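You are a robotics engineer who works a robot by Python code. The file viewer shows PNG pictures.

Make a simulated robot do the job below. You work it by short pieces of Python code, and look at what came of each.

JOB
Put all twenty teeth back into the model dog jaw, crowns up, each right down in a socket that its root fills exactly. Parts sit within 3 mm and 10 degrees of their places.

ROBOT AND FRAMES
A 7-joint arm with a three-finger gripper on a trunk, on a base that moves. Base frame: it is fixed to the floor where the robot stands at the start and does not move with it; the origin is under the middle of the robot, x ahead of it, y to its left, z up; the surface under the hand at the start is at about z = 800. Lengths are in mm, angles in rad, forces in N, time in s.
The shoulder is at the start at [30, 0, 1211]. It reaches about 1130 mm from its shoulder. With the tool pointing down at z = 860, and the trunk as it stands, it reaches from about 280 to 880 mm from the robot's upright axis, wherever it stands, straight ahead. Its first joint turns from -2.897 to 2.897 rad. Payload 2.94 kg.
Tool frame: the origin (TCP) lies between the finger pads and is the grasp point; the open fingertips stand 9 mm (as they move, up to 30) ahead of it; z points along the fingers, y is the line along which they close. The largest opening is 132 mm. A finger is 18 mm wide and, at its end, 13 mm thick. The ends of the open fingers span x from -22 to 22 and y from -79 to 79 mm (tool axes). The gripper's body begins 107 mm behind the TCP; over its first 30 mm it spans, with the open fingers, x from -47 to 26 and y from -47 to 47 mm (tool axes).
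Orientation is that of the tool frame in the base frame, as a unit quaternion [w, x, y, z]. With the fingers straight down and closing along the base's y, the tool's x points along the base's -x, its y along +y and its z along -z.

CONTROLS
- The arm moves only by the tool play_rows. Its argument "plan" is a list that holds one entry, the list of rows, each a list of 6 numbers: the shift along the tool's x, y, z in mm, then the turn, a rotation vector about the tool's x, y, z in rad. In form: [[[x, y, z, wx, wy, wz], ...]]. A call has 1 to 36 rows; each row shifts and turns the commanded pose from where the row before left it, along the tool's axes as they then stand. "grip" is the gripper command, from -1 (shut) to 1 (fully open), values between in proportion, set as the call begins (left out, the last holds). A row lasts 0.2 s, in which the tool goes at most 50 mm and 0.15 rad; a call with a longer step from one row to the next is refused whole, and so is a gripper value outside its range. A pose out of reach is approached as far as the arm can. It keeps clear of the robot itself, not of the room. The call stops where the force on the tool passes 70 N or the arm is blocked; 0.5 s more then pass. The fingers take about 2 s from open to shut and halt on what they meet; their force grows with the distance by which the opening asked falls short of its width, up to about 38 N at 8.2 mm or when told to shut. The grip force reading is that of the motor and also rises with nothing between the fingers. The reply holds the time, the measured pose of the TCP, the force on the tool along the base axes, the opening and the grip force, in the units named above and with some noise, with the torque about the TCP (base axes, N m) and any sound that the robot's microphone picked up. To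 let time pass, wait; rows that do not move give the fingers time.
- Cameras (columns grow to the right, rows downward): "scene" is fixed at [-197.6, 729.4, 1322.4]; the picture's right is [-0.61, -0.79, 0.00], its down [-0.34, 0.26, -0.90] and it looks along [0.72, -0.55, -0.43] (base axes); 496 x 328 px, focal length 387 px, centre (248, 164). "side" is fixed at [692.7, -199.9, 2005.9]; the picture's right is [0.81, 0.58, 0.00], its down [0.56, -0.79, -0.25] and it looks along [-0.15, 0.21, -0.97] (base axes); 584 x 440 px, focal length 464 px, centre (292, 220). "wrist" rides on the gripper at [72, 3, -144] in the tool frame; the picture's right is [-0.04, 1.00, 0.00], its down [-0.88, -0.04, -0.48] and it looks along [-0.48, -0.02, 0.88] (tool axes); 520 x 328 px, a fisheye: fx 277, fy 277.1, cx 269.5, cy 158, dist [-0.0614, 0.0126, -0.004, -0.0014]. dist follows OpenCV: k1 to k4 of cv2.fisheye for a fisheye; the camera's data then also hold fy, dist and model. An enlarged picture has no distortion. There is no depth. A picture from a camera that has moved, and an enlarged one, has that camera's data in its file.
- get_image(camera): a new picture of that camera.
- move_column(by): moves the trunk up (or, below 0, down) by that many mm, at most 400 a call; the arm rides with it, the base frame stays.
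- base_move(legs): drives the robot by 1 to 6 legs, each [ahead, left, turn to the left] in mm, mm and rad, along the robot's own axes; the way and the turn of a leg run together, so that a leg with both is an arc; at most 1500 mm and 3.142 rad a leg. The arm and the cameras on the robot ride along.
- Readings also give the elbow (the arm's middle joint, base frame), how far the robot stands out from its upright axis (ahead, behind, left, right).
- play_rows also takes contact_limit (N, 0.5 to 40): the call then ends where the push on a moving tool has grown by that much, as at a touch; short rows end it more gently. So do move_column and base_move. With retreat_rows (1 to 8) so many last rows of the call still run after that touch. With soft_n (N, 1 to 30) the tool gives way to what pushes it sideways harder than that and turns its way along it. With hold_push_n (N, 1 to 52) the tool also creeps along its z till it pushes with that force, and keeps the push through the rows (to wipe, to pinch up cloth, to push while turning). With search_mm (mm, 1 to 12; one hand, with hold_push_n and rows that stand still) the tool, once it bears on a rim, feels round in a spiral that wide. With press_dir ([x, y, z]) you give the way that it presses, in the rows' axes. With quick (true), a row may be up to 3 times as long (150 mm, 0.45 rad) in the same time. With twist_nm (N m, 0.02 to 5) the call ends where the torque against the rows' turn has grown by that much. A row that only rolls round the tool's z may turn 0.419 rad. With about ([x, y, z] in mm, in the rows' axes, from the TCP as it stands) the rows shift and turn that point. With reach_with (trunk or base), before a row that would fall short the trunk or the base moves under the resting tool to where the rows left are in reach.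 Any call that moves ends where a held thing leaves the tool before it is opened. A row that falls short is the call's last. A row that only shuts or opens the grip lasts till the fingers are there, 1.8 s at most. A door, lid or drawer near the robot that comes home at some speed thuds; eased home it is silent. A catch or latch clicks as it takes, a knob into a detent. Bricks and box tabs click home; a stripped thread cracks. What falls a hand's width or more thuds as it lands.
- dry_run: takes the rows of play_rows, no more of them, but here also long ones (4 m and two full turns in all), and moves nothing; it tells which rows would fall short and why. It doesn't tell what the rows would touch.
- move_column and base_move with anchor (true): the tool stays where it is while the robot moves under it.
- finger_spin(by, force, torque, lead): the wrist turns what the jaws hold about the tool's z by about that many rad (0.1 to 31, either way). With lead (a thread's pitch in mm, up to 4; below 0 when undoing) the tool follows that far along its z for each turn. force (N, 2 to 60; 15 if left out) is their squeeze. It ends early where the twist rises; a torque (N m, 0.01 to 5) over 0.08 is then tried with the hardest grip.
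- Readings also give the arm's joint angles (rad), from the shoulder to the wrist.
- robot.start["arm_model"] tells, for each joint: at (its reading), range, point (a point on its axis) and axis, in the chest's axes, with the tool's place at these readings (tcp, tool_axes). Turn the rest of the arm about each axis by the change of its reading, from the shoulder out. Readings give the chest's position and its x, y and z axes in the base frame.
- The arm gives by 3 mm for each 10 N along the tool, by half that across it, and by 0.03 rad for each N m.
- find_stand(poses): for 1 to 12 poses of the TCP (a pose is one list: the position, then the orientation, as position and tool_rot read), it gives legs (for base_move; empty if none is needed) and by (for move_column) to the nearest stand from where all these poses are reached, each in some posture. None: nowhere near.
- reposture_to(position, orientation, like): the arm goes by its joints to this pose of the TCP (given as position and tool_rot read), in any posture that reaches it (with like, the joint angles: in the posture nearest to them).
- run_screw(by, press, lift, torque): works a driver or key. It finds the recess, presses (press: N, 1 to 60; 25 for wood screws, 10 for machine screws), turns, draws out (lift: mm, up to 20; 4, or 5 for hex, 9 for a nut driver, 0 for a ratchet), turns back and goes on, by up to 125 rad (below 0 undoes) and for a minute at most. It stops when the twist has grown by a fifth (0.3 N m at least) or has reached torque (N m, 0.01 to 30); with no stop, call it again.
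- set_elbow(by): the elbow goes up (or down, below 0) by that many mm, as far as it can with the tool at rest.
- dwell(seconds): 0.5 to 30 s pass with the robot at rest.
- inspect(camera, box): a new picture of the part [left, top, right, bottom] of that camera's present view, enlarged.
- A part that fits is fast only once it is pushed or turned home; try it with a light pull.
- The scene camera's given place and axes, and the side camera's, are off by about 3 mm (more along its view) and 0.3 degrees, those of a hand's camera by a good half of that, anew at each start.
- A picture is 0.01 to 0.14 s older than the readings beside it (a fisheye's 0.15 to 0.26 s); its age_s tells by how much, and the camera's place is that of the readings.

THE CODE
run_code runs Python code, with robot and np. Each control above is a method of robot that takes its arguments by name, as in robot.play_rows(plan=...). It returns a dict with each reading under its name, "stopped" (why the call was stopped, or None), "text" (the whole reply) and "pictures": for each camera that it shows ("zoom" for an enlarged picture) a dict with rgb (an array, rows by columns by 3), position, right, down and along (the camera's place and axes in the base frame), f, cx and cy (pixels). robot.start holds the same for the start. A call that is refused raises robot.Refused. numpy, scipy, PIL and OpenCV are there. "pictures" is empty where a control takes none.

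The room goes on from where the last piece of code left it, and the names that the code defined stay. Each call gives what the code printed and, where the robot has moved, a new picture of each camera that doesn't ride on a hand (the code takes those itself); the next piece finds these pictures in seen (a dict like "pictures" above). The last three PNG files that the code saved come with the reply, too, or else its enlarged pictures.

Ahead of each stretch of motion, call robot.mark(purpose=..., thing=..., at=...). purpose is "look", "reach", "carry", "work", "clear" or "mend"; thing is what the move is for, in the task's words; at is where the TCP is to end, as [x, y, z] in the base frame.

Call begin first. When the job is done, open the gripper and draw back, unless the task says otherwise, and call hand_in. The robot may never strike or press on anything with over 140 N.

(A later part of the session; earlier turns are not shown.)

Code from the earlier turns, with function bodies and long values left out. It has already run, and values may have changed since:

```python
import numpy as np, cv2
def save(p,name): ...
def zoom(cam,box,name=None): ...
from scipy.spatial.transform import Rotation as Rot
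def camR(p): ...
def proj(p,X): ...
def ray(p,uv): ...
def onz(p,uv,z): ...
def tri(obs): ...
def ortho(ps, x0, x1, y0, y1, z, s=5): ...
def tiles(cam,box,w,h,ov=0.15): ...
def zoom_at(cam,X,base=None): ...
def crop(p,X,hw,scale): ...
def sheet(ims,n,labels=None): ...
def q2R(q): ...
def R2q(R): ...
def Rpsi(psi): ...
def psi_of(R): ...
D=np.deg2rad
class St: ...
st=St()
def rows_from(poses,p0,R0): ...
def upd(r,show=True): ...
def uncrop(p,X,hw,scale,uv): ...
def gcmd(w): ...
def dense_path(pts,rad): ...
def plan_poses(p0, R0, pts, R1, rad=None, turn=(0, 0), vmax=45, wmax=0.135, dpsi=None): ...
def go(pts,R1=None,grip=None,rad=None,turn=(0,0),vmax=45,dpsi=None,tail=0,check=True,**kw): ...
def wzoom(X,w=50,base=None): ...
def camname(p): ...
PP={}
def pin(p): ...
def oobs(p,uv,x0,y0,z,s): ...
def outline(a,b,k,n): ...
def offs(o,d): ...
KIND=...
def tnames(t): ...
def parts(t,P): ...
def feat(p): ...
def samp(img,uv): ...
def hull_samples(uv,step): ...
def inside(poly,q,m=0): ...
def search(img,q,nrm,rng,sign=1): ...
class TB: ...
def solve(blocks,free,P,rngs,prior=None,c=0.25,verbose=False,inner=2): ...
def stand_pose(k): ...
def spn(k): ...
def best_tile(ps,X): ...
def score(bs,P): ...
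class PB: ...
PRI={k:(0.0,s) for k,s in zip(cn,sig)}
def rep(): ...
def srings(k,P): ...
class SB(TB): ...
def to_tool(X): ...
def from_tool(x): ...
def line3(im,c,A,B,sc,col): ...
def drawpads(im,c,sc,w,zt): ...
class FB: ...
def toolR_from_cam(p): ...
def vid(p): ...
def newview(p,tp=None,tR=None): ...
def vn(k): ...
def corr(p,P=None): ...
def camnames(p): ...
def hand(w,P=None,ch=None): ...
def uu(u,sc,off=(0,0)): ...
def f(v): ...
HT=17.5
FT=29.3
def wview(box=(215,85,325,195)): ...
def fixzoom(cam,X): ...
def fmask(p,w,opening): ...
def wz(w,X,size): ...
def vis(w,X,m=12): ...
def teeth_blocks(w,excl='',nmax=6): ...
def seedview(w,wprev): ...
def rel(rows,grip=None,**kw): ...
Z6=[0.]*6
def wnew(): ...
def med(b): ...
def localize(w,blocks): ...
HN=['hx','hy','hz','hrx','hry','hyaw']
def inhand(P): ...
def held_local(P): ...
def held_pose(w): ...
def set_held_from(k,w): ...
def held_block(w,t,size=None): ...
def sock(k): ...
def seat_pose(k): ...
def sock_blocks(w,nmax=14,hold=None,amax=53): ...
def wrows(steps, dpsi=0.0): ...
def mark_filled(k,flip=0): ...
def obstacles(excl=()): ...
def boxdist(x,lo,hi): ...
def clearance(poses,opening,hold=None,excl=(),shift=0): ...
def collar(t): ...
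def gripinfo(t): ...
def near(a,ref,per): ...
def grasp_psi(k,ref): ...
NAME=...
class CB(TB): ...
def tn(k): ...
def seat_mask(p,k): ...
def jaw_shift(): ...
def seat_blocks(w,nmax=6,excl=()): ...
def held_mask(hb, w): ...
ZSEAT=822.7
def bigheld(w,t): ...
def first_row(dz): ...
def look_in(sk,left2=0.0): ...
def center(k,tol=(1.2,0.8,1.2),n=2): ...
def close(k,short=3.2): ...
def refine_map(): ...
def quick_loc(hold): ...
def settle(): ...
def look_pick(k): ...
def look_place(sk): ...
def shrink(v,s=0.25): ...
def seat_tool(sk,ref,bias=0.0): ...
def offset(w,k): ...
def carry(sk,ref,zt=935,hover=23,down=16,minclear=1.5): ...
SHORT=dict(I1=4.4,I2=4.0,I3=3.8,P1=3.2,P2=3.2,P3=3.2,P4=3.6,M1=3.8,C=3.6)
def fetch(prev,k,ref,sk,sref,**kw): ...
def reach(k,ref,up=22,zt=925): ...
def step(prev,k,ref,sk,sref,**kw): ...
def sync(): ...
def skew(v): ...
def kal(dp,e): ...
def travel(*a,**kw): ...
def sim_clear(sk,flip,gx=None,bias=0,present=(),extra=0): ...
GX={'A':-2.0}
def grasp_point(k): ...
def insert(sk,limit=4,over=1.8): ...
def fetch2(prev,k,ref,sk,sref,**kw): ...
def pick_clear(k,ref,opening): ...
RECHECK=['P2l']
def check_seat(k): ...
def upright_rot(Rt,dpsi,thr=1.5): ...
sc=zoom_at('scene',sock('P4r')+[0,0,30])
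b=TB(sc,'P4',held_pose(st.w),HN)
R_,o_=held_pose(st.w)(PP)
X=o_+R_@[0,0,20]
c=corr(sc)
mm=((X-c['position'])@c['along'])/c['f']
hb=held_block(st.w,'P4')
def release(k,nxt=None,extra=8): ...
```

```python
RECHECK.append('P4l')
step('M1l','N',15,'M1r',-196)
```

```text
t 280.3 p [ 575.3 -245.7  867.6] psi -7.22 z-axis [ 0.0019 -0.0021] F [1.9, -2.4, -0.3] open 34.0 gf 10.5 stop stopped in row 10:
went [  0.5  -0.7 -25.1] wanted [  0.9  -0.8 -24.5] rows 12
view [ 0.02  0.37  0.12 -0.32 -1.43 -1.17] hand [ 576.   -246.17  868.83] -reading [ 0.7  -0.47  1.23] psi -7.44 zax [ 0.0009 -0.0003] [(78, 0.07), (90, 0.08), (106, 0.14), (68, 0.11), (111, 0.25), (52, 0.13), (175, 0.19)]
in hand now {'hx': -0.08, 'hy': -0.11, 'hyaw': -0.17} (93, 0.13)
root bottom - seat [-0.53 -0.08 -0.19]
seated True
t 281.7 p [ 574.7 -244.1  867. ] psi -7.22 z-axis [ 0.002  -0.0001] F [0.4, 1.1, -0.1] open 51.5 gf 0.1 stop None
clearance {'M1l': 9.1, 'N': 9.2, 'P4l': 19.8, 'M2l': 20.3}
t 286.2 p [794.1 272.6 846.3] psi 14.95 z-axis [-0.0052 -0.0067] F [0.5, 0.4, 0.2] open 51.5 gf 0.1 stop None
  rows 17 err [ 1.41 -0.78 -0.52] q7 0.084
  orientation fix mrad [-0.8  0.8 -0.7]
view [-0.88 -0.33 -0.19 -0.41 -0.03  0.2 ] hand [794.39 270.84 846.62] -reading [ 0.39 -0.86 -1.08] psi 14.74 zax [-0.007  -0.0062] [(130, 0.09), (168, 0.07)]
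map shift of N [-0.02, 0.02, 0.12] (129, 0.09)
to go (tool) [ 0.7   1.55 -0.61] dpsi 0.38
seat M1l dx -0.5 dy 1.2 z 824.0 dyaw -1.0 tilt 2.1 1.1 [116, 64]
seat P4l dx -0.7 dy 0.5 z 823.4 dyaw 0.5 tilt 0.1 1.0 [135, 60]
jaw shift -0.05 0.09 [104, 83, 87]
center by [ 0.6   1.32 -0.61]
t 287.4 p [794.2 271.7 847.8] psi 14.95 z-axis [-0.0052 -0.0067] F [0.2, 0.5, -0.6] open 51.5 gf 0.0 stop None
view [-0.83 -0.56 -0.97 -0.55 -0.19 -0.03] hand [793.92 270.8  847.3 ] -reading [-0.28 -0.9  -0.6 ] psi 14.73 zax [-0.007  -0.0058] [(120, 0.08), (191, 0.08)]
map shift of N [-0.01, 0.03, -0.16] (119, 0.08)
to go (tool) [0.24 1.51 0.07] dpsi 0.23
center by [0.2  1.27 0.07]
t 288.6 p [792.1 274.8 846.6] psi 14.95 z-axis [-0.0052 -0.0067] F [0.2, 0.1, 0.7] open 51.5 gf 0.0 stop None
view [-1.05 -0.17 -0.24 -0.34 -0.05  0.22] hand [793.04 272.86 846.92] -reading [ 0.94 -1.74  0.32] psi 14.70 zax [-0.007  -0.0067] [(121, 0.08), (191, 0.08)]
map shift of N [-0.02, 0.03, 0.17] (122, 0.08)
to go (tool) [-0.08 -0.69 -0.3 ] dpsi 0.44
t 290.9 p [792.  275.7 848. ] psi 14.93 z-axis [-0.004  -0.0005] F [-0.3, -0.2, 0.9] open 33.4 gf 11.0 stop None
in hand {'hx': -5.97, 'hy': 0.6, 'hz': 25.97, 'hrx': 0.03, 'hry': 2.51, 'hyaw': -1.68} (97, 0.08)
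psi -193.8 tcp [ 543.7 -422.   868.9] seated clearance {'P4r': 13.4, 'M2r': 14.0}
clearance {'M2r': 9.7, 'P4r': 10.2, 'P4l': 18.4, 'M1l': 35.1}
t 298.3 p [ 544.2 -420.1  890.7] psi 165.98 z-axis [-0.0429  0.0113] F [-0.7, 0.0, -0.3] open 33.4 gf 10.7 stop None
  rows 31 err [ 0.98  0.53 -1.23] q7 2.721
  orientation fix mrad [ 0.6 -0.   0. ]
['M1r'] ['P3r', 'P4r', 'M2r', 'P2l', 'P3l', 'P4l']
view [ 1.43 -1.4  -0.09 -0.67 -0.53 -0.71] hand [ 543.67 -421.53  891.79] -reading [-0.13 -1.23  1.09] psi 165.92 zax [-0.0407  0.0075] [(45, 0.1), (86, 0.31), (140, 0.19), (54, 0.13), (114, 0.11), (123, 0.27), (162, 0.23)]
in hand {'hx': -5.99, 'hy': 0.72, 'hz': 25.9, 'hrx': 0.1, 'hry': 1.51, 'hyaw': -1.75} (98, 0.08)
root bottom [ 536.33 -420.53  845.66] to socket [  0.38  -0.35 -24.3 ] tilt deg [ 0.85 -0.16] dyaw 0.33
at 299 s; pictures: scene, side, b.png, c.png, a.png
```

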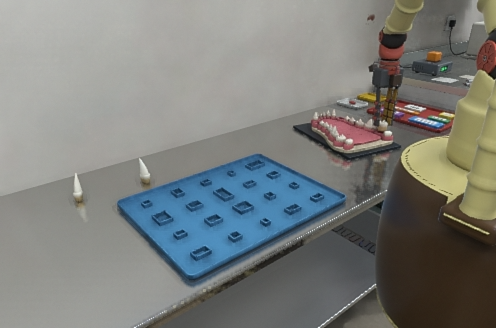

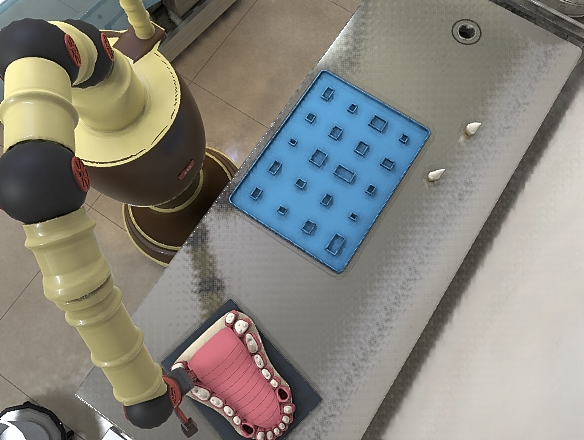

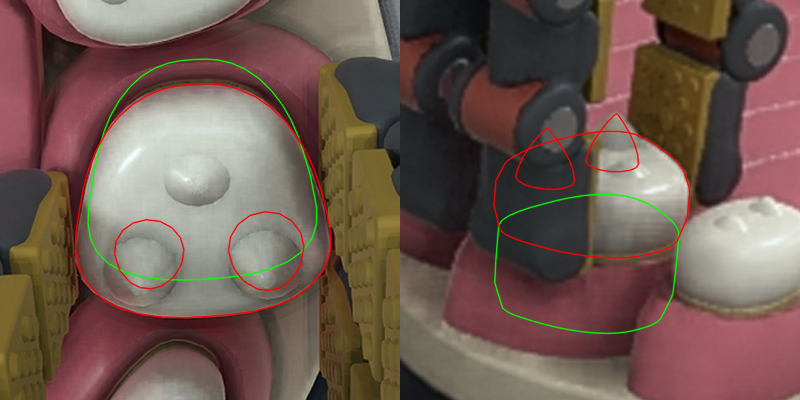

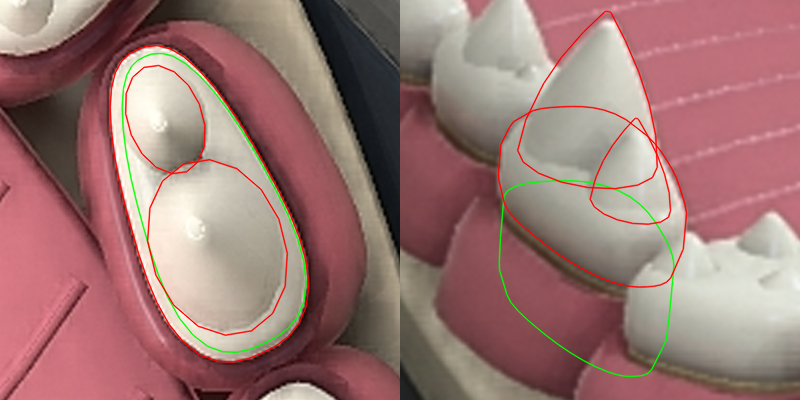

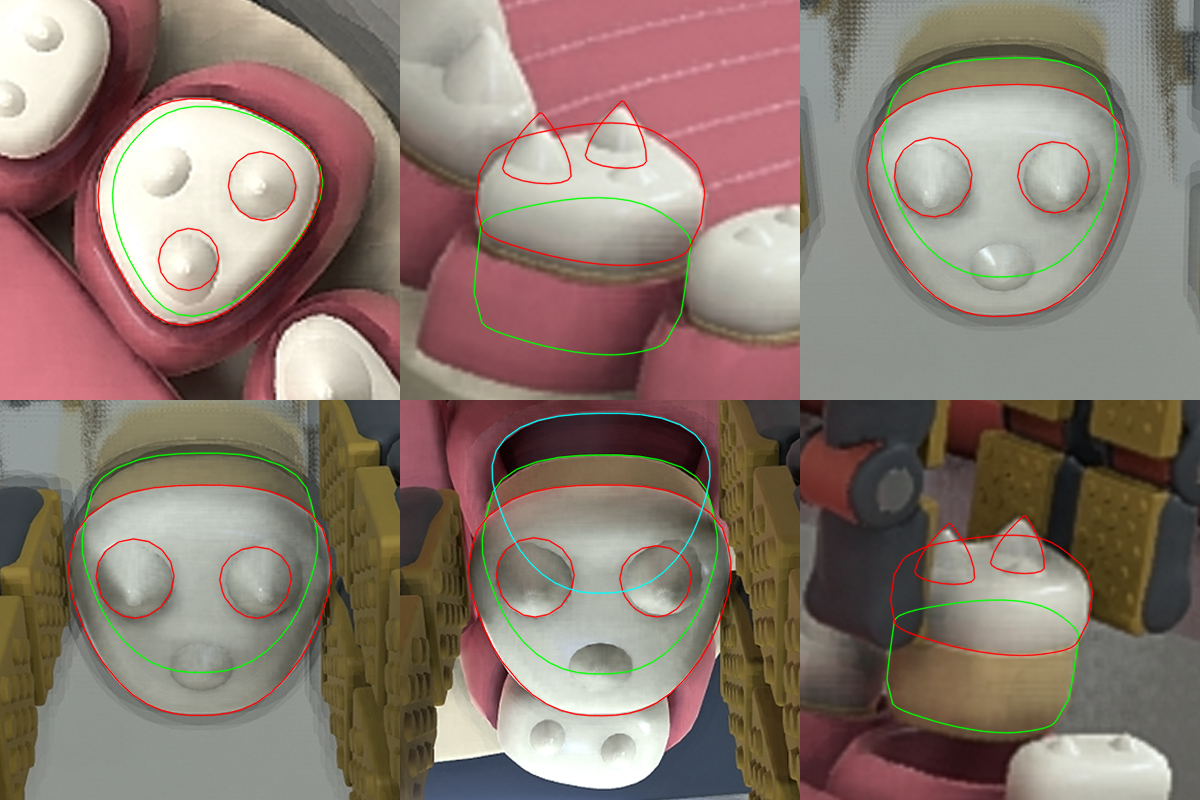

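```python
ok=insert('M1r'); save(sheet(st.img,2),'b.png')
GB={'P':7.0}
def skew_grip(t,beta):
    th=np.linspace(0,2*np.pi,720,endpoint=False); c,s=np.cos(th),np.sin(th); n_=PP['n']; r=(np.abs(c)**n_+np.abs(s)**n_)**(-1/n_)
    o=np.stack([PP[t+'.a']*r*c,PP[t+'.b']*r*s*(1+PP[t+'.k']*r*c)],-1); u=np.array([np.cos(D(beta)),np.sin(D(beta))]); n=np.array([-u[1],u[0]])
    a,b=o@u,o@n; i,j=b.argmax(),b.argmin(); return u*(a[i]+a[j])/2+n*(b[i]+b[j])/2,b[i]-b[j]+2*PP['c1'],(a[i],a[j])
print(skew_grip('C',7),skew_grip('C',0))
def grasp_point(k):
    R,o=stand_pose(k)(PP)
    if k in GB: return o+R@np.r_[skew_grip(KIND[k],GB[k])[0],HT+FT]
    return o+R@[GX.get(k,gripinfo(KIND[k])[0]),0,HT+FT]
def grasp_psi(k,ref): return near(PP[k+'_yaw']+GB.get(k,0)-(90 if KIND[k][0]=='I' else 0),ref,180)
print(grasp_psi('P',-141),grasp_point('P'),PP['P_yaw'],PP['Q_yaw'],grasp_point('Q'))
for b in (0,4,7): print(b,sim_clear('Cl',0,gx=4,bias=b),sim_clear('Cl',0,gx=4,bias=b,extra=19))
```

```text
t 301.5 p [ 544.3 -421.3  869. ] psi 166.09 z-axis [-0.043   0.0113] F [0.5, 0.7, 0.6] open 33.4 gf 10.7 stop stopped in row 11:
went [  0.5  -1.  -21.7] wanted [  0.2  -0.2 -23. ] rows 11
view [ 1.74 -1.21  0.21 -0.12 -0.14 -1.99] hand [ 544.26 -422.54  869.61] -reading [-0.04 -1.24  0.61] psi 165.85 zax [-0.0409  0.0104] [(88, 0.21), (135, 0.21), (87, 0.23), (117, 0.15), (105, 0.39), (174, 0.27)]
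in hand now {'hx': 0.02, 'hy': -0.09, 'hyaw': 0.12} (85, 0.08)
root bottom - seat [ 0.25 -0.43  0.79]
seated True
(array([ 4.73516077, -0.04783066]), np.float64(20.376751471416313), (np.float64(3.3780888542507133), np.float64(6.009984165627012))) (array([ 5.30451225e+00, -8.88178420e-16]), np.float64(20.230507669549375), (np.float64(5.304512249367124), np.float64(5.304512249367118)))
-142.1035822926401 [750.14465184 370.73174944 847.23012281] 210.8964177073599 147.33955982235668 [762.37827915 553.96554002 847.23012281]
0 {'P1l': 9.2, 'I3l': 10.3} {'I3l': 14.3, 'P1l': 17.4}
4 {'P1l': 7.8, 'I3l': 11.0} {'I3l': 12.6, 'P1l': 15.7}
7 {'P1l': 6.8, 'I3l': 10.3} {'I3l': 11.4, 'P1l': 14.4}
at 301 s; pictures: scene, side, b.png
```

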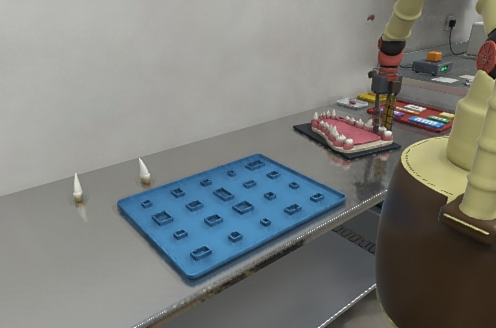

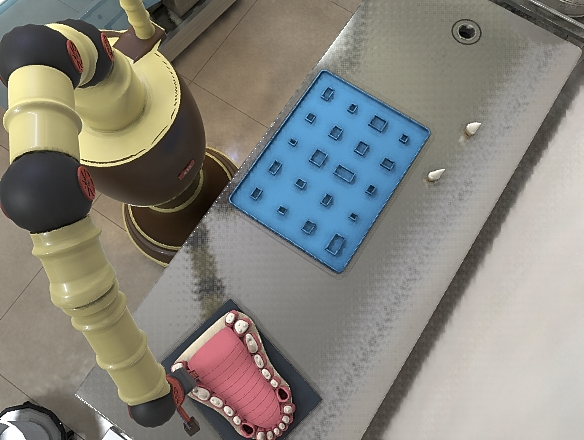

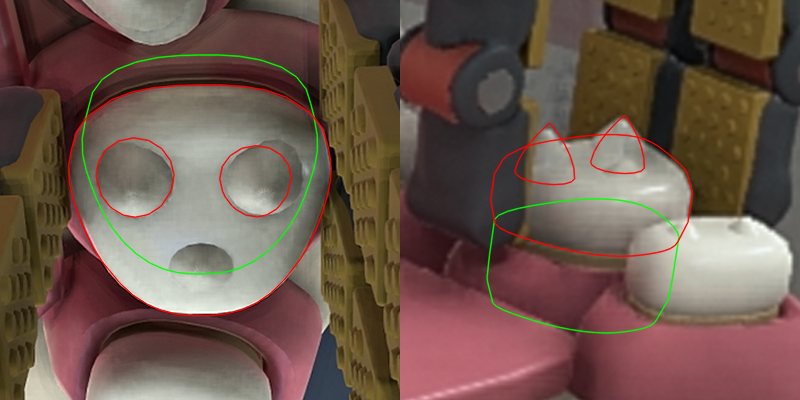

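```python
GB['P']=9.0
release('M1r','P'); st.held=None
reach('P',-141,zt=945); imgs=check_seat('M1r'); jaw_shift()
center('P',(1.5,0.9,1.2)); im0=st.img
assert med(st.tb['P'])[1]<0.25 and np.abs(st.d).max()<2.2
close('P',short=2.4); save(sheet(imgs+im0+st.img,2),'a.png'); save(bigheld(st.w,'C'),'b.png')
```

```text
t 302.2 p [ 542.7 -423.   869.9] psi 166.09 z-axis [-0.043   0.0113] F [0.2, -0.4, -0.2] open 40.9 gf 0.1 stop None
clearance {'M1r': 2.2, 'P': 10.2, 'P4r': 14.7, 'M2r': 18.3}
t 308.2 p [753.2 371.9 845.8] psi -140.38 z-axis [ 0.0051 -0.0024] F [-0.3, 0.3, 0.3] open 40.9 gf 0.0 stop None
  rows 24 err [ 2.68 -0.6  -1.11] q7 2.925
  orientation fix mrad [-0.8 -0.8 -1.5]
view [ 2.05 -0.05  0.4   0.14 -1.06 -0.2 ] hand [754.93 370.25 846.04] -reading [ 1.43 -1.65  0.14] psi -140.25 zax [0.0064 0.0001] [(114, 0.08)]
map shift of P [-0.01, 0.01, 0.34] (112, 0.08)
to go (tool) [-2.63 -3.4  -1.21] dpsi 0.49
seat M1r dx 0.2 dy 0.3 z 822.9 dyaw -1.2 tilt 1.4 0.3 [119, 57]
jaw shift -0.06 0.09 [83, 87]
center by [-2.47 -3.2  -1.21]
t 309.5 p [750.1 373.2 847.6] psi -140.38 z-axis [ 0.0051 -0.0024] F [-0.4, 0.0, -1.4] open 40.9 gf 0.1 stop None
view [ 3.21  0.08  0.87  0.27 -1.59 -0.11] hand [750.95 370.85 848.56] -reading [ 1.05 -2.25  0.76] psi -140.29 zax [ 0.0057 -0.0028] [(112, 0.08)]
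map shift of P [0.0, 0.03, -0.31] (111, 0.09)
to go (tool) [ 0.07 -0.45  1.32] dpsi 0.22
t 311.7 p [749.6 372.9 847.4] psi -140.23 z-axis [ 0.0014 -0.0038] F [-0.9, -1.0, 0.6] open 21.4 gf 14.5 stop None
in hand {'hx': 4.28, 'hy': 1.01, 'hz': 27.6, 'hrx': 0.38, 'hry': 0.44, 'hyaw': 171.36} (79, 0.06)
at 312 s; pictures: scene, side, a.png, b.png
```

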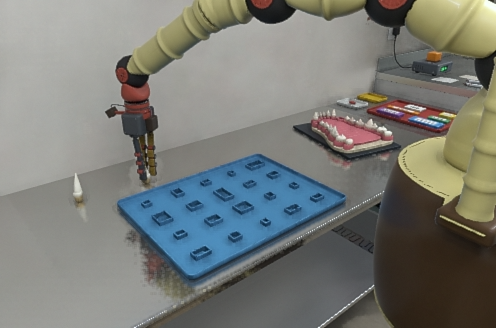

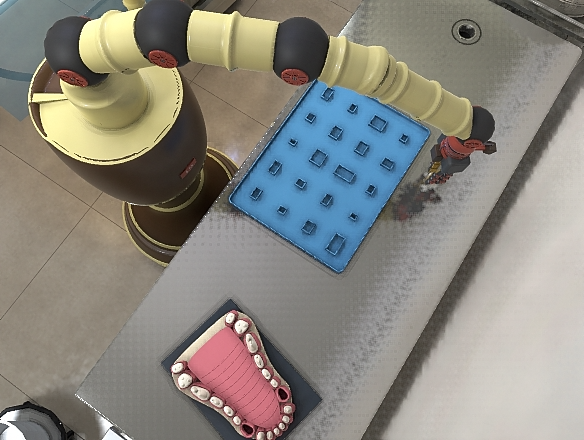

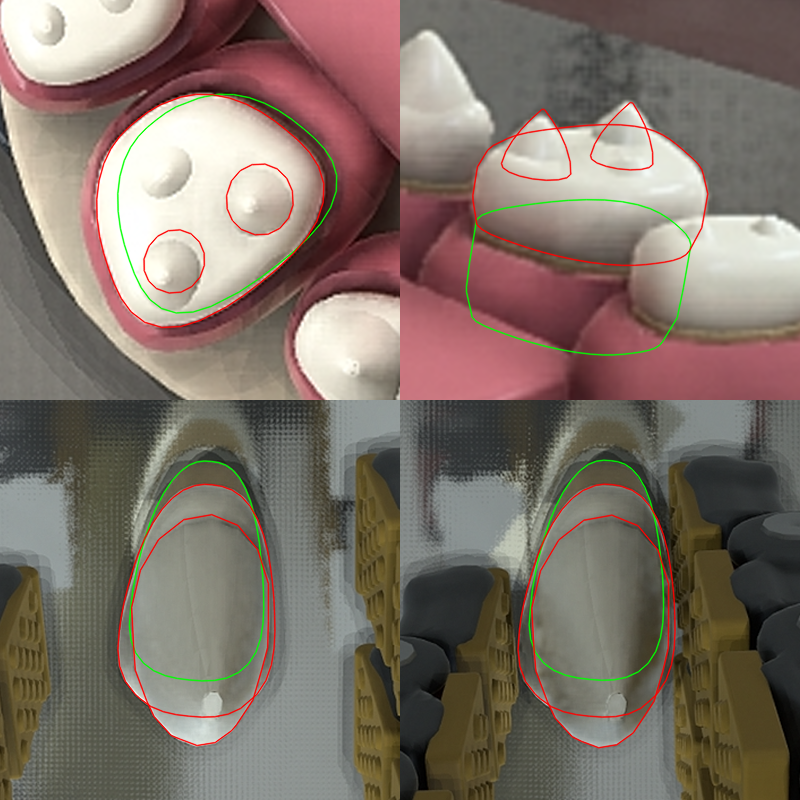

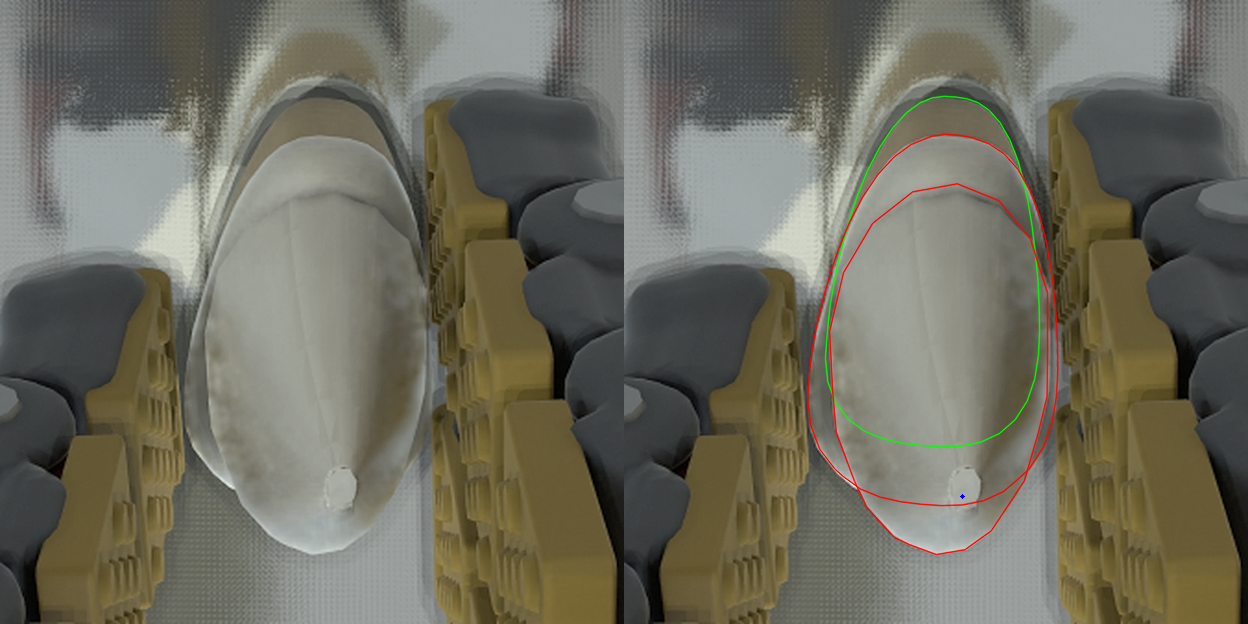

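```python
st.img=[]; carry('Cl',-12,zt=940,hover=24,down=20); save(sheet(st.img,2),'a.png')
```

```text
psi -12.3 tcp [ 748.1 -314.4  870.8] seated clearance {'P1l': 6.5, 'I3l': 9.5, 'I2l': 23.7, 'P2l': 29.4}
clearance {'P1l': 9.4, 'I3l': 13.2, 'I2l': 29.6, 'P2l': 32.9}
t 316.9 p [ 746.7 -312.   892.2] psi -12.40 z-axis [ 0.002  -0.0002] F [0.9, 0.2, -0.5] open 21.4 gf 15.1 stop None
  rows 20 err [-0.49  0.59 -2.06] q7 -0.195
  orientation fix mrad [ 0.7 -0.2 -0.3]
['Cl', 'Cr'] ['P2l', 'P1l', 'P2r', 'P1r', 'P3r', 'I3r']
view [-0.46 -0.01  0.57 -1.7  -2.25  0.59] hand [ 747.23 -312.68  893.34] -reading [ 0.53 -0.48  1.14] psi -12.51 zax [-0.0003  0.001 ] [(33, 0.06), (66, 0.09), (86, 0.16), (65, 0.14), (87, 0.17), (68, 0.28), (121, 0.11), (75, 0.21)]
in hand {'hx': 4.37, 'hy': 1.06, 'hz': 27.63, 'hrx': 0.45, 'hry': 0.69, 'hyaw': 171.99} (77, 0.06)
root bottom [ 742.9  -310.76  845.21] to socket [  1.07  -1.89 -23.85] tilt deg [0.79 0.24] dyaw -0.46
at 317 s; pictures: scene, side, a.png
```

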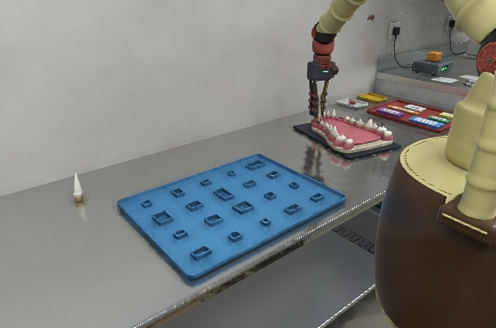

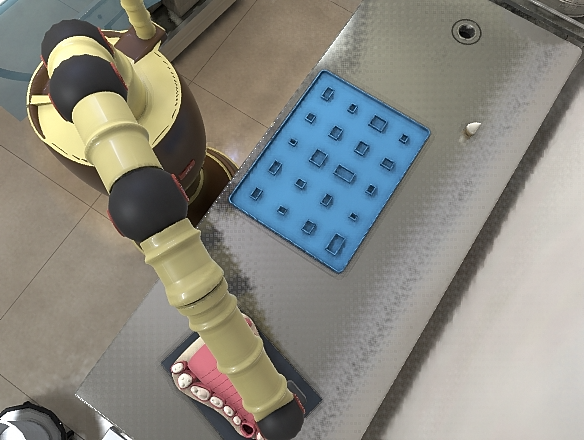

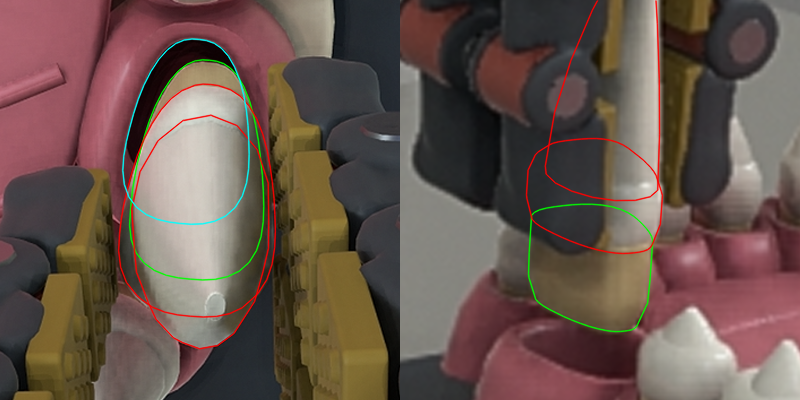

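```python
ok=insert('Cl'); save(sheet(st.img,2),'b.png')
gq=grasp_point('Q'); Rq=Rpsi(D(grasp_psi('Q',-32)))
print(robot.find_stand(poses=[[float(v) for v in list(gq+[0,0,dz]+[3,3,0])+R2q(Rq)] for dz in (0,100)]))
save(zoom('side',[130,0,380,280]),'a.png')
```

```text
t 319.8 p [ 747.5 -313.7  869.7] psi -12.40 z-axis [ 0.0018 -0.0022] F [1.1, -2.2, -0.5] open 21.4 gf 14.8 stop None
went [  0.8  -1.5 -22.5] wanted [  0.9  -1.7 -22.5] rows 11
view [-0.54 -0.57  0.33 -1.54 -0.83  1.37] hand [ 748.03 -314.2   870.74] -reading [ 0.53 -0.5   1.04] psi -12.46 zax [0.0002 0.0005] [(62, 0.07), (86, 0.12), (65, 0.11), (41, 0.11), (95, 0.12), (68, 0.21), (127, 0.07)]
in hand now {'hx': -0.08, 'hy': -0.08, 'hyaw': -0.62} (66, 0.09)
root bottom - seat [-0.19  0.24 -0.1 ]
seated True
{'stopped': None, 'text': 'legs: [[75.0, 375.0, 0.0]]\nby: 0.0', 'legs': [[75.0, 375.0, 0.0]], 'by': 0.0, 'pictures': {}}
at 320 s; pictures: scene, side, b.png, a.png
```

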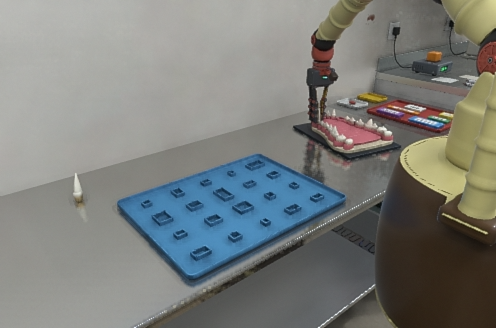

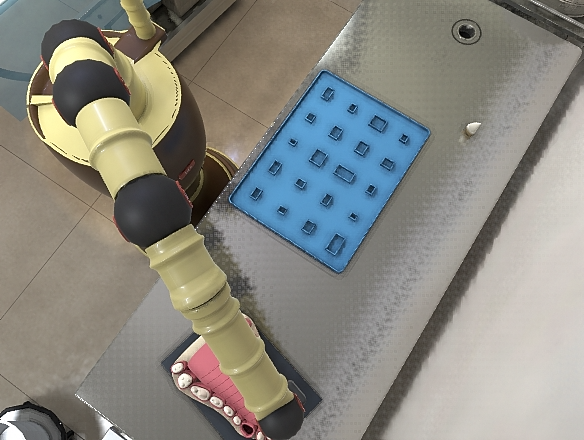

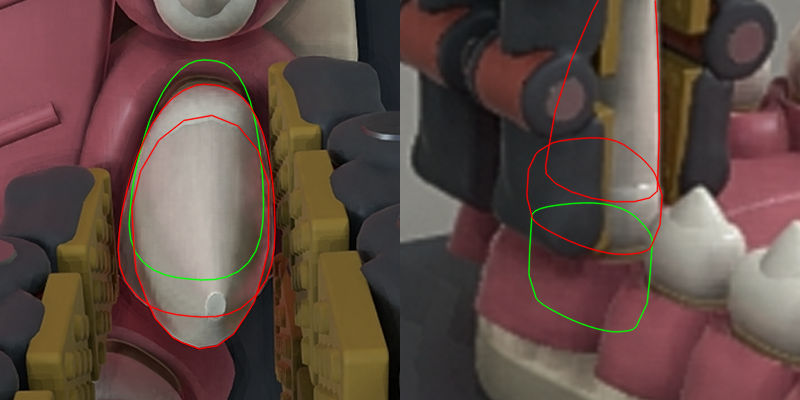

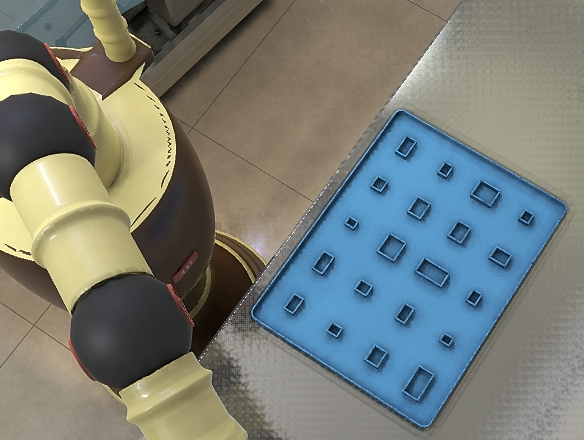

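```python
print('cabinet foot',onz(corr(zoom('side',[130,0,380,280])),[[160,100],[262,2]],50).round())
release('Cl','Q'); st.held=None
robot.mark(purpose='reach',thing='far canine',at=[float(v) for v in gq])
sync(); psq=grasp_psi('Q',-32); t=gq+[0,-170,100]-st.off
pts=[np.r_[st.p[:2],965],np.r_[t[0],t[1]-120,965],t]
poses=plan_poses(st.cp,st.cR,pts,Rpsi(D(psq)),[(965-st.p[2]-62,70),(60,60)],(70,10))
print(clearance([(st.cp,st.cR)]+poses,st.r['opening'],shift=st.off))
p0=st.p.copy(); r=go(pts,Rpsi(D(psq)),rad=[(965-st.p[2]-62,70),(60,60)],turn=(70,10)); st.psi=psq; kal(st.cp-p0,st.p-st.cp)
h0=r['robot x, y, heading']; r=robot.base_move(legs=[[0,170,0]]); upd(r); print(r['text'])
settle(); h1=st.r['robot x, y, heading']; print(h0,h1)
w=wnew(); save(w,'a.png'); tb=teeth_blocks(w); print(list(tb)); save(tb['Q'].draw(PP,250,45),'b.png')
```

```text
cabinet foot [[-522.  507.   50.]
 [-482.  965.   50.]]
t 320.8 p [ 748.1 -312.2  869.1] psi -12.40 z-axis [0. 0.] F [-0.1, -0.1, 0.5] open 38.6 gf 0.4 stop None
{'Cl': 8.0, 'I3l': 9.7, 'P1l': 14.2, 'I2l': 23.1}
t 325.8 p [760.9 383.5 946. ] psi -32.41 z-axis [ 0.0038 -0.0011] F [0.6, 0.3, -0.2] open 38.6 gf 0.0 stop None
  rows 19 err [-0.75 -1.64 -0.39] [-0.06 -0.22  0.25]
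  orientation fix mrad [-0.2 -0.7  0.6]
t 327.2 p [760.9 558.8 945.6] psi -32.41 z-axis [ 0.0071 -0.0042] F [0.7, 0.8, 0.6] open 38.6 gf 0.6 stop None
t: 327.2
position: [760.9, 558.8, 945.6]
tool_rot: [0.004, 0.279, 0.96, -0.001]
wrist_force: [0.7, 0.8, 0.6]
ft_torque: [-0.13, 0.01, 0.04]
opening: 38.6
grasp_force: 0.6
joint angles: [-0.48, 1.042, 0.225, 0.717, -0.002, 1.141, 1.047]
elbow: [401.4, 364.8, 1349.6]
trunk travel left (down, up): [-275.0, 265.0]
robot x, y, heading: [2.8, 173.4, -0.001]
stands out: [819.0, 270.0, 451.0, 270.0]
chest position: [7.1, 183.6, 1211.0]
chest axes: [[1.0, 0.0005, -0.0066], [-0.0005, 1.0, -0.0093], [0.0066, 0.0093, 0.9999]]
[0.2, 1.7, 0.001] [2.8, 172.9, -0.001]
['Q']
at 328 s; pictures: scene, side, a.png, b.png
```

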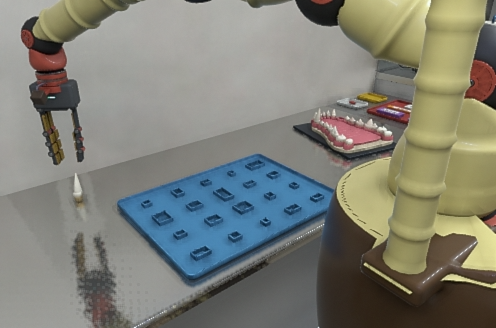

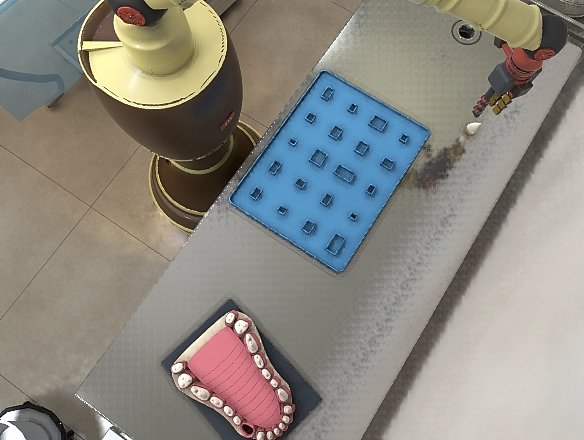

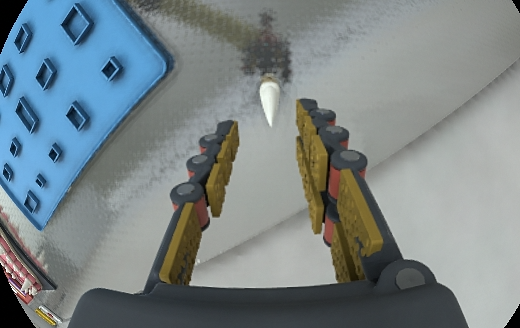

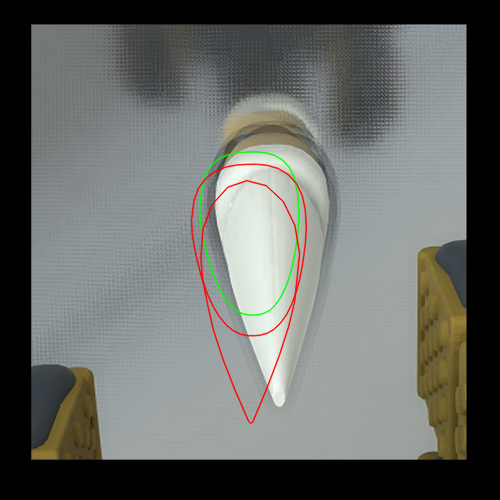

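```python
upd(robot.dwell(seconds=1.0)); print(st.r['chest position'],st.r['robot x, y, heading'])
w=wnew(); tb=teeth_blocks(w); im0=tb['Q'].draw(PP,250,45)
for i,n in enumerate(vn(w['vid'])): PRI[n]=(0.0,5.0 if i<3 else 2.5)
solve([tb['Q']],vn(w['vid']),PP,[7,6,5],PRI,inner=2); R,o=localize(w,[tb['Q']]); st.w=w
save(sheet([im0,tb['Q'].draw(PP,250,45)],2),'a.png'); print(grasp_point('Q')-o)
imgs=check_seat('Cl'); save(sheet(imgs,2),'b.png')
```

```text
t 328.7 p [761.3 555.1 946.5] psi -32.52 z-axis [ 0.0082 -0.0003] F [-0.4, 1.1, -0.3] open 38.6 gf 0.1 stop None
[8.3, 175.9, 1210.2] [2.0, 168.6, -0.005]
view [-0.32  1.73  1.1   0.32  0.2   0.16] hand [762.1  553.97 946.82] -reading [ 0.8  -1.13  0.32] psi -32.40 zax [0.0081 0.0007] [(120, 0.08)]
[ 2.76528129e-01 -2.81161021e-03 -9.95861603e+01]
seat Cl dx 0.4 dy 0.3 z 824.7 dyaw -0.3 tilt 0.1 -0.7 [88, 52]
at 329 s; pictures: scene, side, a.png, b.png
```

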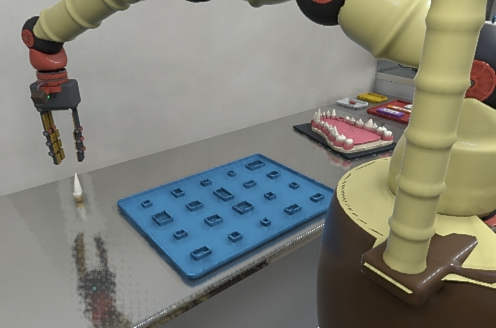

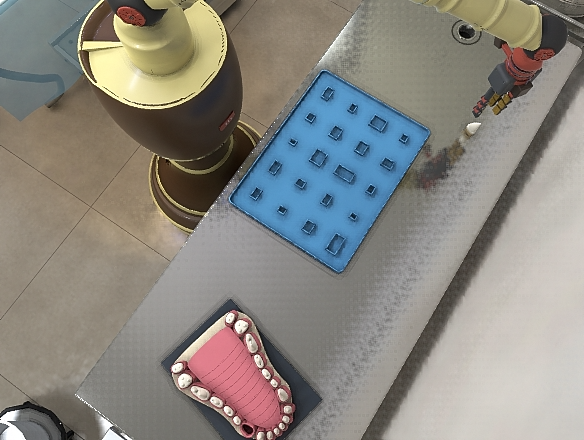

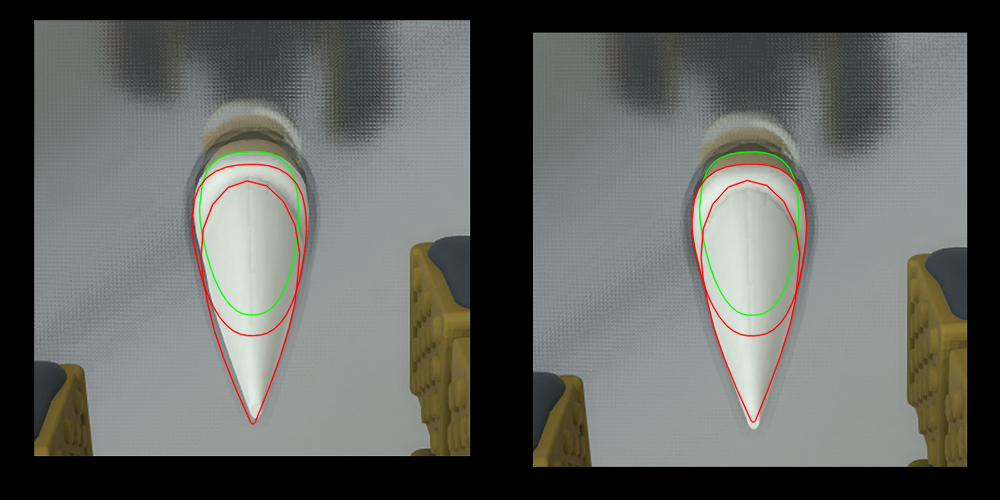

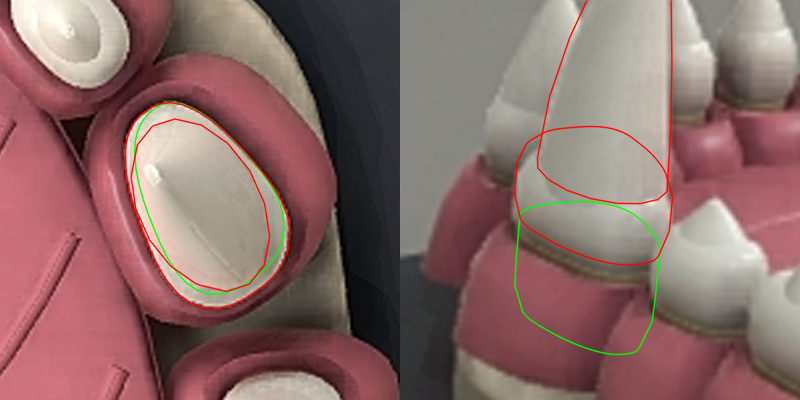

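```python
st.cR=Rot.from_rotvec([0,0,-0.004])*st.cR; st.Pk=st.Pk+np.diag([0.001,0.001,0.003])**2
sync(); d=grasp_point('Q')-o
r=go([st.p+d],Rpsi(D(grasp_psi('Q',-32))),vmax=28)
look_pick('Q'); center('Q',(1.5,0.9,1.4)); im0=st.img
assert med(st.tb['Q'])[1]<0.25 and np.abs(st.d).max()<2.2
close('Q',short=2.2)
sc=zoom_at('scene',[768,550,835]); save(sheet(im0+st.img+[TB(sc,'C',held_pose(st.w),HN).draw(PP,200,50)],3),'a.png')
tgt,R1,psi,Rc=seat_tool('Cr',-182); print(tgt,psi,clearance([(tgt+[0,0,15],R1),(tgt,R1)],st.r['opening']))
```

```text
t 330.2 p [760.5 555.7 845.7] psi -32.41 z-axis [0.0063 0.0002] F [-0.2, -0.4, 0.1] open 38.6 gf 0.0 stop None
  rows 5 err [-1.08  0.6  -1.21] [ 0.01 -0.36  0.25]
view [-0.89  1.63  0.22  0.92  0.59  0.17] hand [762.54 553.55 846.67] -reading [ 0.04 -2.45  0.37] psi -32.42 zax [0.0052 0.0006] [(107, 0.08)]
map shift of Q [-0.01, 0.02, -0.26] (106, 0.08)
to go (tool) [ 0.38  0.3  -0.56] dpsi -0.50
t 332.6 p [761.7 556.9 846.1] psi -32.41 z-axis [ 0.0058 -0.0017] F [0.2, -0.2, -0.1] open 20.7 gf 7.4 stop None
in hand {'hx': -6.25, 'hy': 0.17, 'hz': 25.75, 'hrx': -1.31, 'hry': 3.76, 'hyaw': -1.11} (69, 0.06)
[ 730.55411645 -423.1694538   868.47996058] -180.0940323111014 {'I3r': 8.9, 'P1r': 10.9, 'I2r': 25.8, 'P2r': 33.5}
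at 333 s; pictures: scene, side, a.png
```

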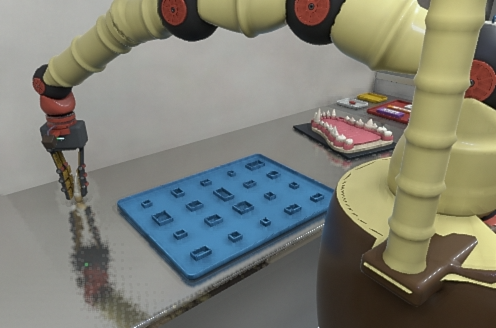

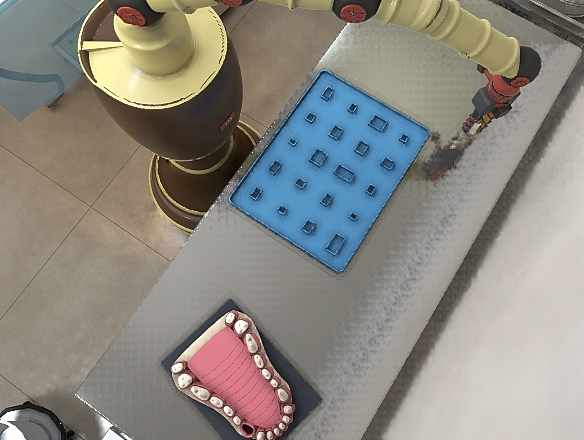

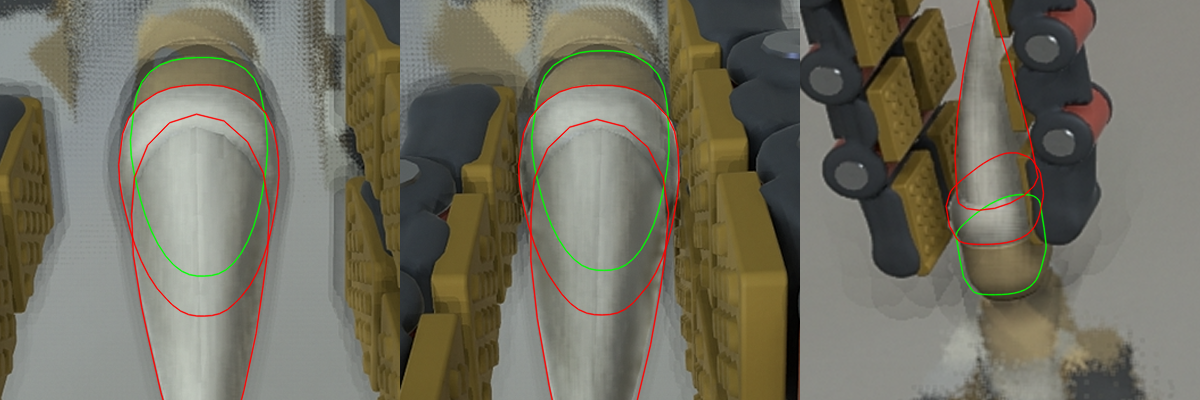

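```python
robot.mark(purpose='carry',thing='canine to its socket',at=[728,-422,869])
sync(); r=go([st.p+[0,0,60],st.p+[-10,-90,110]],rad=[(35,50)])
r=robot.base_move(legs=[[0,-170,0]]); upd(r); upd(robot.dwell(seconds=1.2)); print(st.r['robot x, y, heading'],st.r['chest position'])
def held_block(w,t,size=None):
    R,o=held_pose(w)(PP); z=wz(w,o+R@[0,0,42 if t=='C' else 20],size or (135 if t=='C' else 75 if t not in('P4','M1') else 110)); return TB(z,t,held_pose(w),HN,1.0,z['mask'])
w=wnew(); seedview(w,st.w); hb=held_block(w,'C'); st.pr['hz']=(26.0,0.4)
solve([hb],HN,PP,[2.5,1.5,1,0.7],st.pr); print({n:round(float(PP[n]),2) for n in HN},med(hb))
R_,o_=held_pose(w)(PP); sc=zoom_at('scene',o_+[0,0,30]); b2=TB(sc,'C',held_pose(w),HN)
save(sheet([hb.draw(PP,300,45),b2.draw(PP,300,60)],2),'a.png')
```

```text
t 334.1 p [751.2 465.9 956.5] psi -32.41 z-axis [0.0063 0.0002] F [-0.2, 0.5, -0.9] open 20.7 gf 7.1 stop None
  rows 5 err [-0.5 -1.   0.4] [ 0.01 -0.36  0.25]
t 336.0 p [750.9 297.3 956.4] psi -32.41 z-axis [0.0063 0.0002] F [-0.4, -0.8, 0.4] open 20.7 gf 7.2 stop None
t 337.2 p [751.6 297.7 957.5] psi -32.27 z-axis [0.0063 0.0003] F [-0.2, -0.7, -0.3] open 20.7 gf 7.1 stop None
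[0.4, 4.0, 0.002] [7.6, 7.0, 1210.5]
{'hx': -6.36, 'hy': -0.12, 'hz': 26.03, 'hrx': -0.79, 'hry': 1.09, 'hyaw': -4.27} (100, 0.11)
at 337 s; pictures: scene, side, a.png
```

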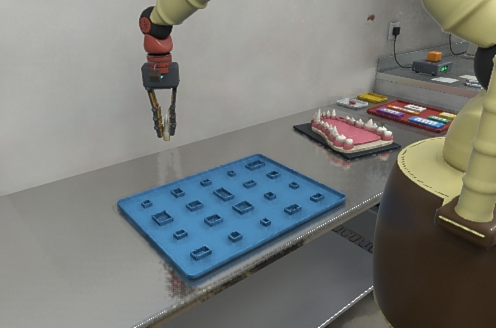

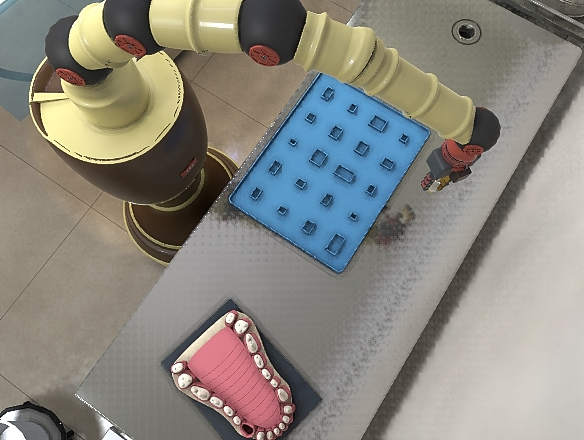

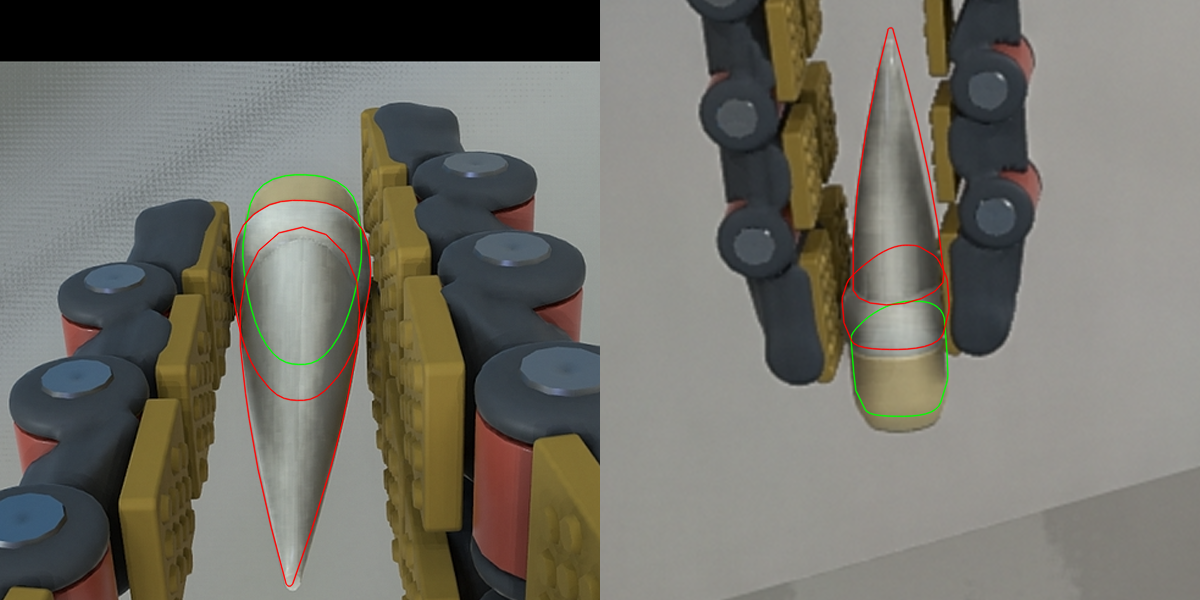

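```python
st.cR=Rot.from_rotvec([0,0,0.005])*st.cR; PP['hyaw']=-2.5
tgt,R1,psi,Rc=seat_tool('Cr',-182); sync(); t=tgt+[0,0,26]-st.off
pts=[np.r_[t[:2],968],t]; cur=np.rad2deg(psi_of(st.R))
poses=plan_poses(st.cp,st.cR,pts,R1,[(45,45)],(0,45),dpsi=D(psi-cur))
cl=clearance([(st.cp,st.cR)]+poses,st.r['opening'],hold='C',shift=st.off); print(psi,cl); assert min(cl.values())>5
(pa,Ra),(pb,Rb)=poses[-2],poses[-1]; poses.insert(-1,(pb+(pa-pb)*0.3,Rb))
rows=rows_from(poses,st.cp,st.cR); tx=robot.dry_run(plan=[rows])['text']; print(len(rows),tx); assert 'every row is in reach' in tx
p0=st.p.copy(); r=robot.play_rows(plan=[rows]); upd(r); st.cp,st.cR=poses[-1]; st.psi=psi; print('err',st.p-st.cp); kal(st.cp-p0,st.p-st.cp)
st.img=[]; look_place('Cr'); hb=held_block(st.w,'C'); save(sheet(st.img,2),'a.png'); save(hb.draw(PP,400,45),'b.png')
```

```text
-178.66850976772244 {'P1r': 9.8, 'I3r': 14.1, 'Cl': 24.7, 'I2r': 32.6}
22 every row is in reach
t 342.5 p [ 729.1 -422.1  895.4] psi -178.62 z-axis [0.006  0.0001] F [0.6, 0.1, -0.1] open 20.7 gf 6.7 stop None
err [ 0.89600912 -1.47706435  0.78734438]
  orientation fix mrad [-0.5 -1.3  0.8]
['Cr'] ['I2r', 'I3r', 'I1r', 'I1l', 'I2l', 'I3l']
view [ 1.13 -1.49 -0.27 -1.19 -1.69  2.03] hand [ 728.99 -422.19  895.09] -reading [-0.11 -0.09 -0.41] psi -178.72 zax [ 0.0087 -0.0014] [(30, 0.06), (59, 0.17), (69, 0.36), (51, 0.25), (51, 0.11), (53, 0.19), (73, 0.2)]
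in hand {'hx': -6.39, 'hy': -0.03, 'hz': 25.92, 'hrx': -0.63, 'hry': 2.24, 'hyaw': -2.69} (81, 0.06)
root bottom [ 723.81 -422.58  848.64] to socket [ -1.19  -0.16 -27.28] tilt deg [-2.75  0.66] dyaw 0.23
at 343 s; pictures: scene, side, a.png, b.png
```

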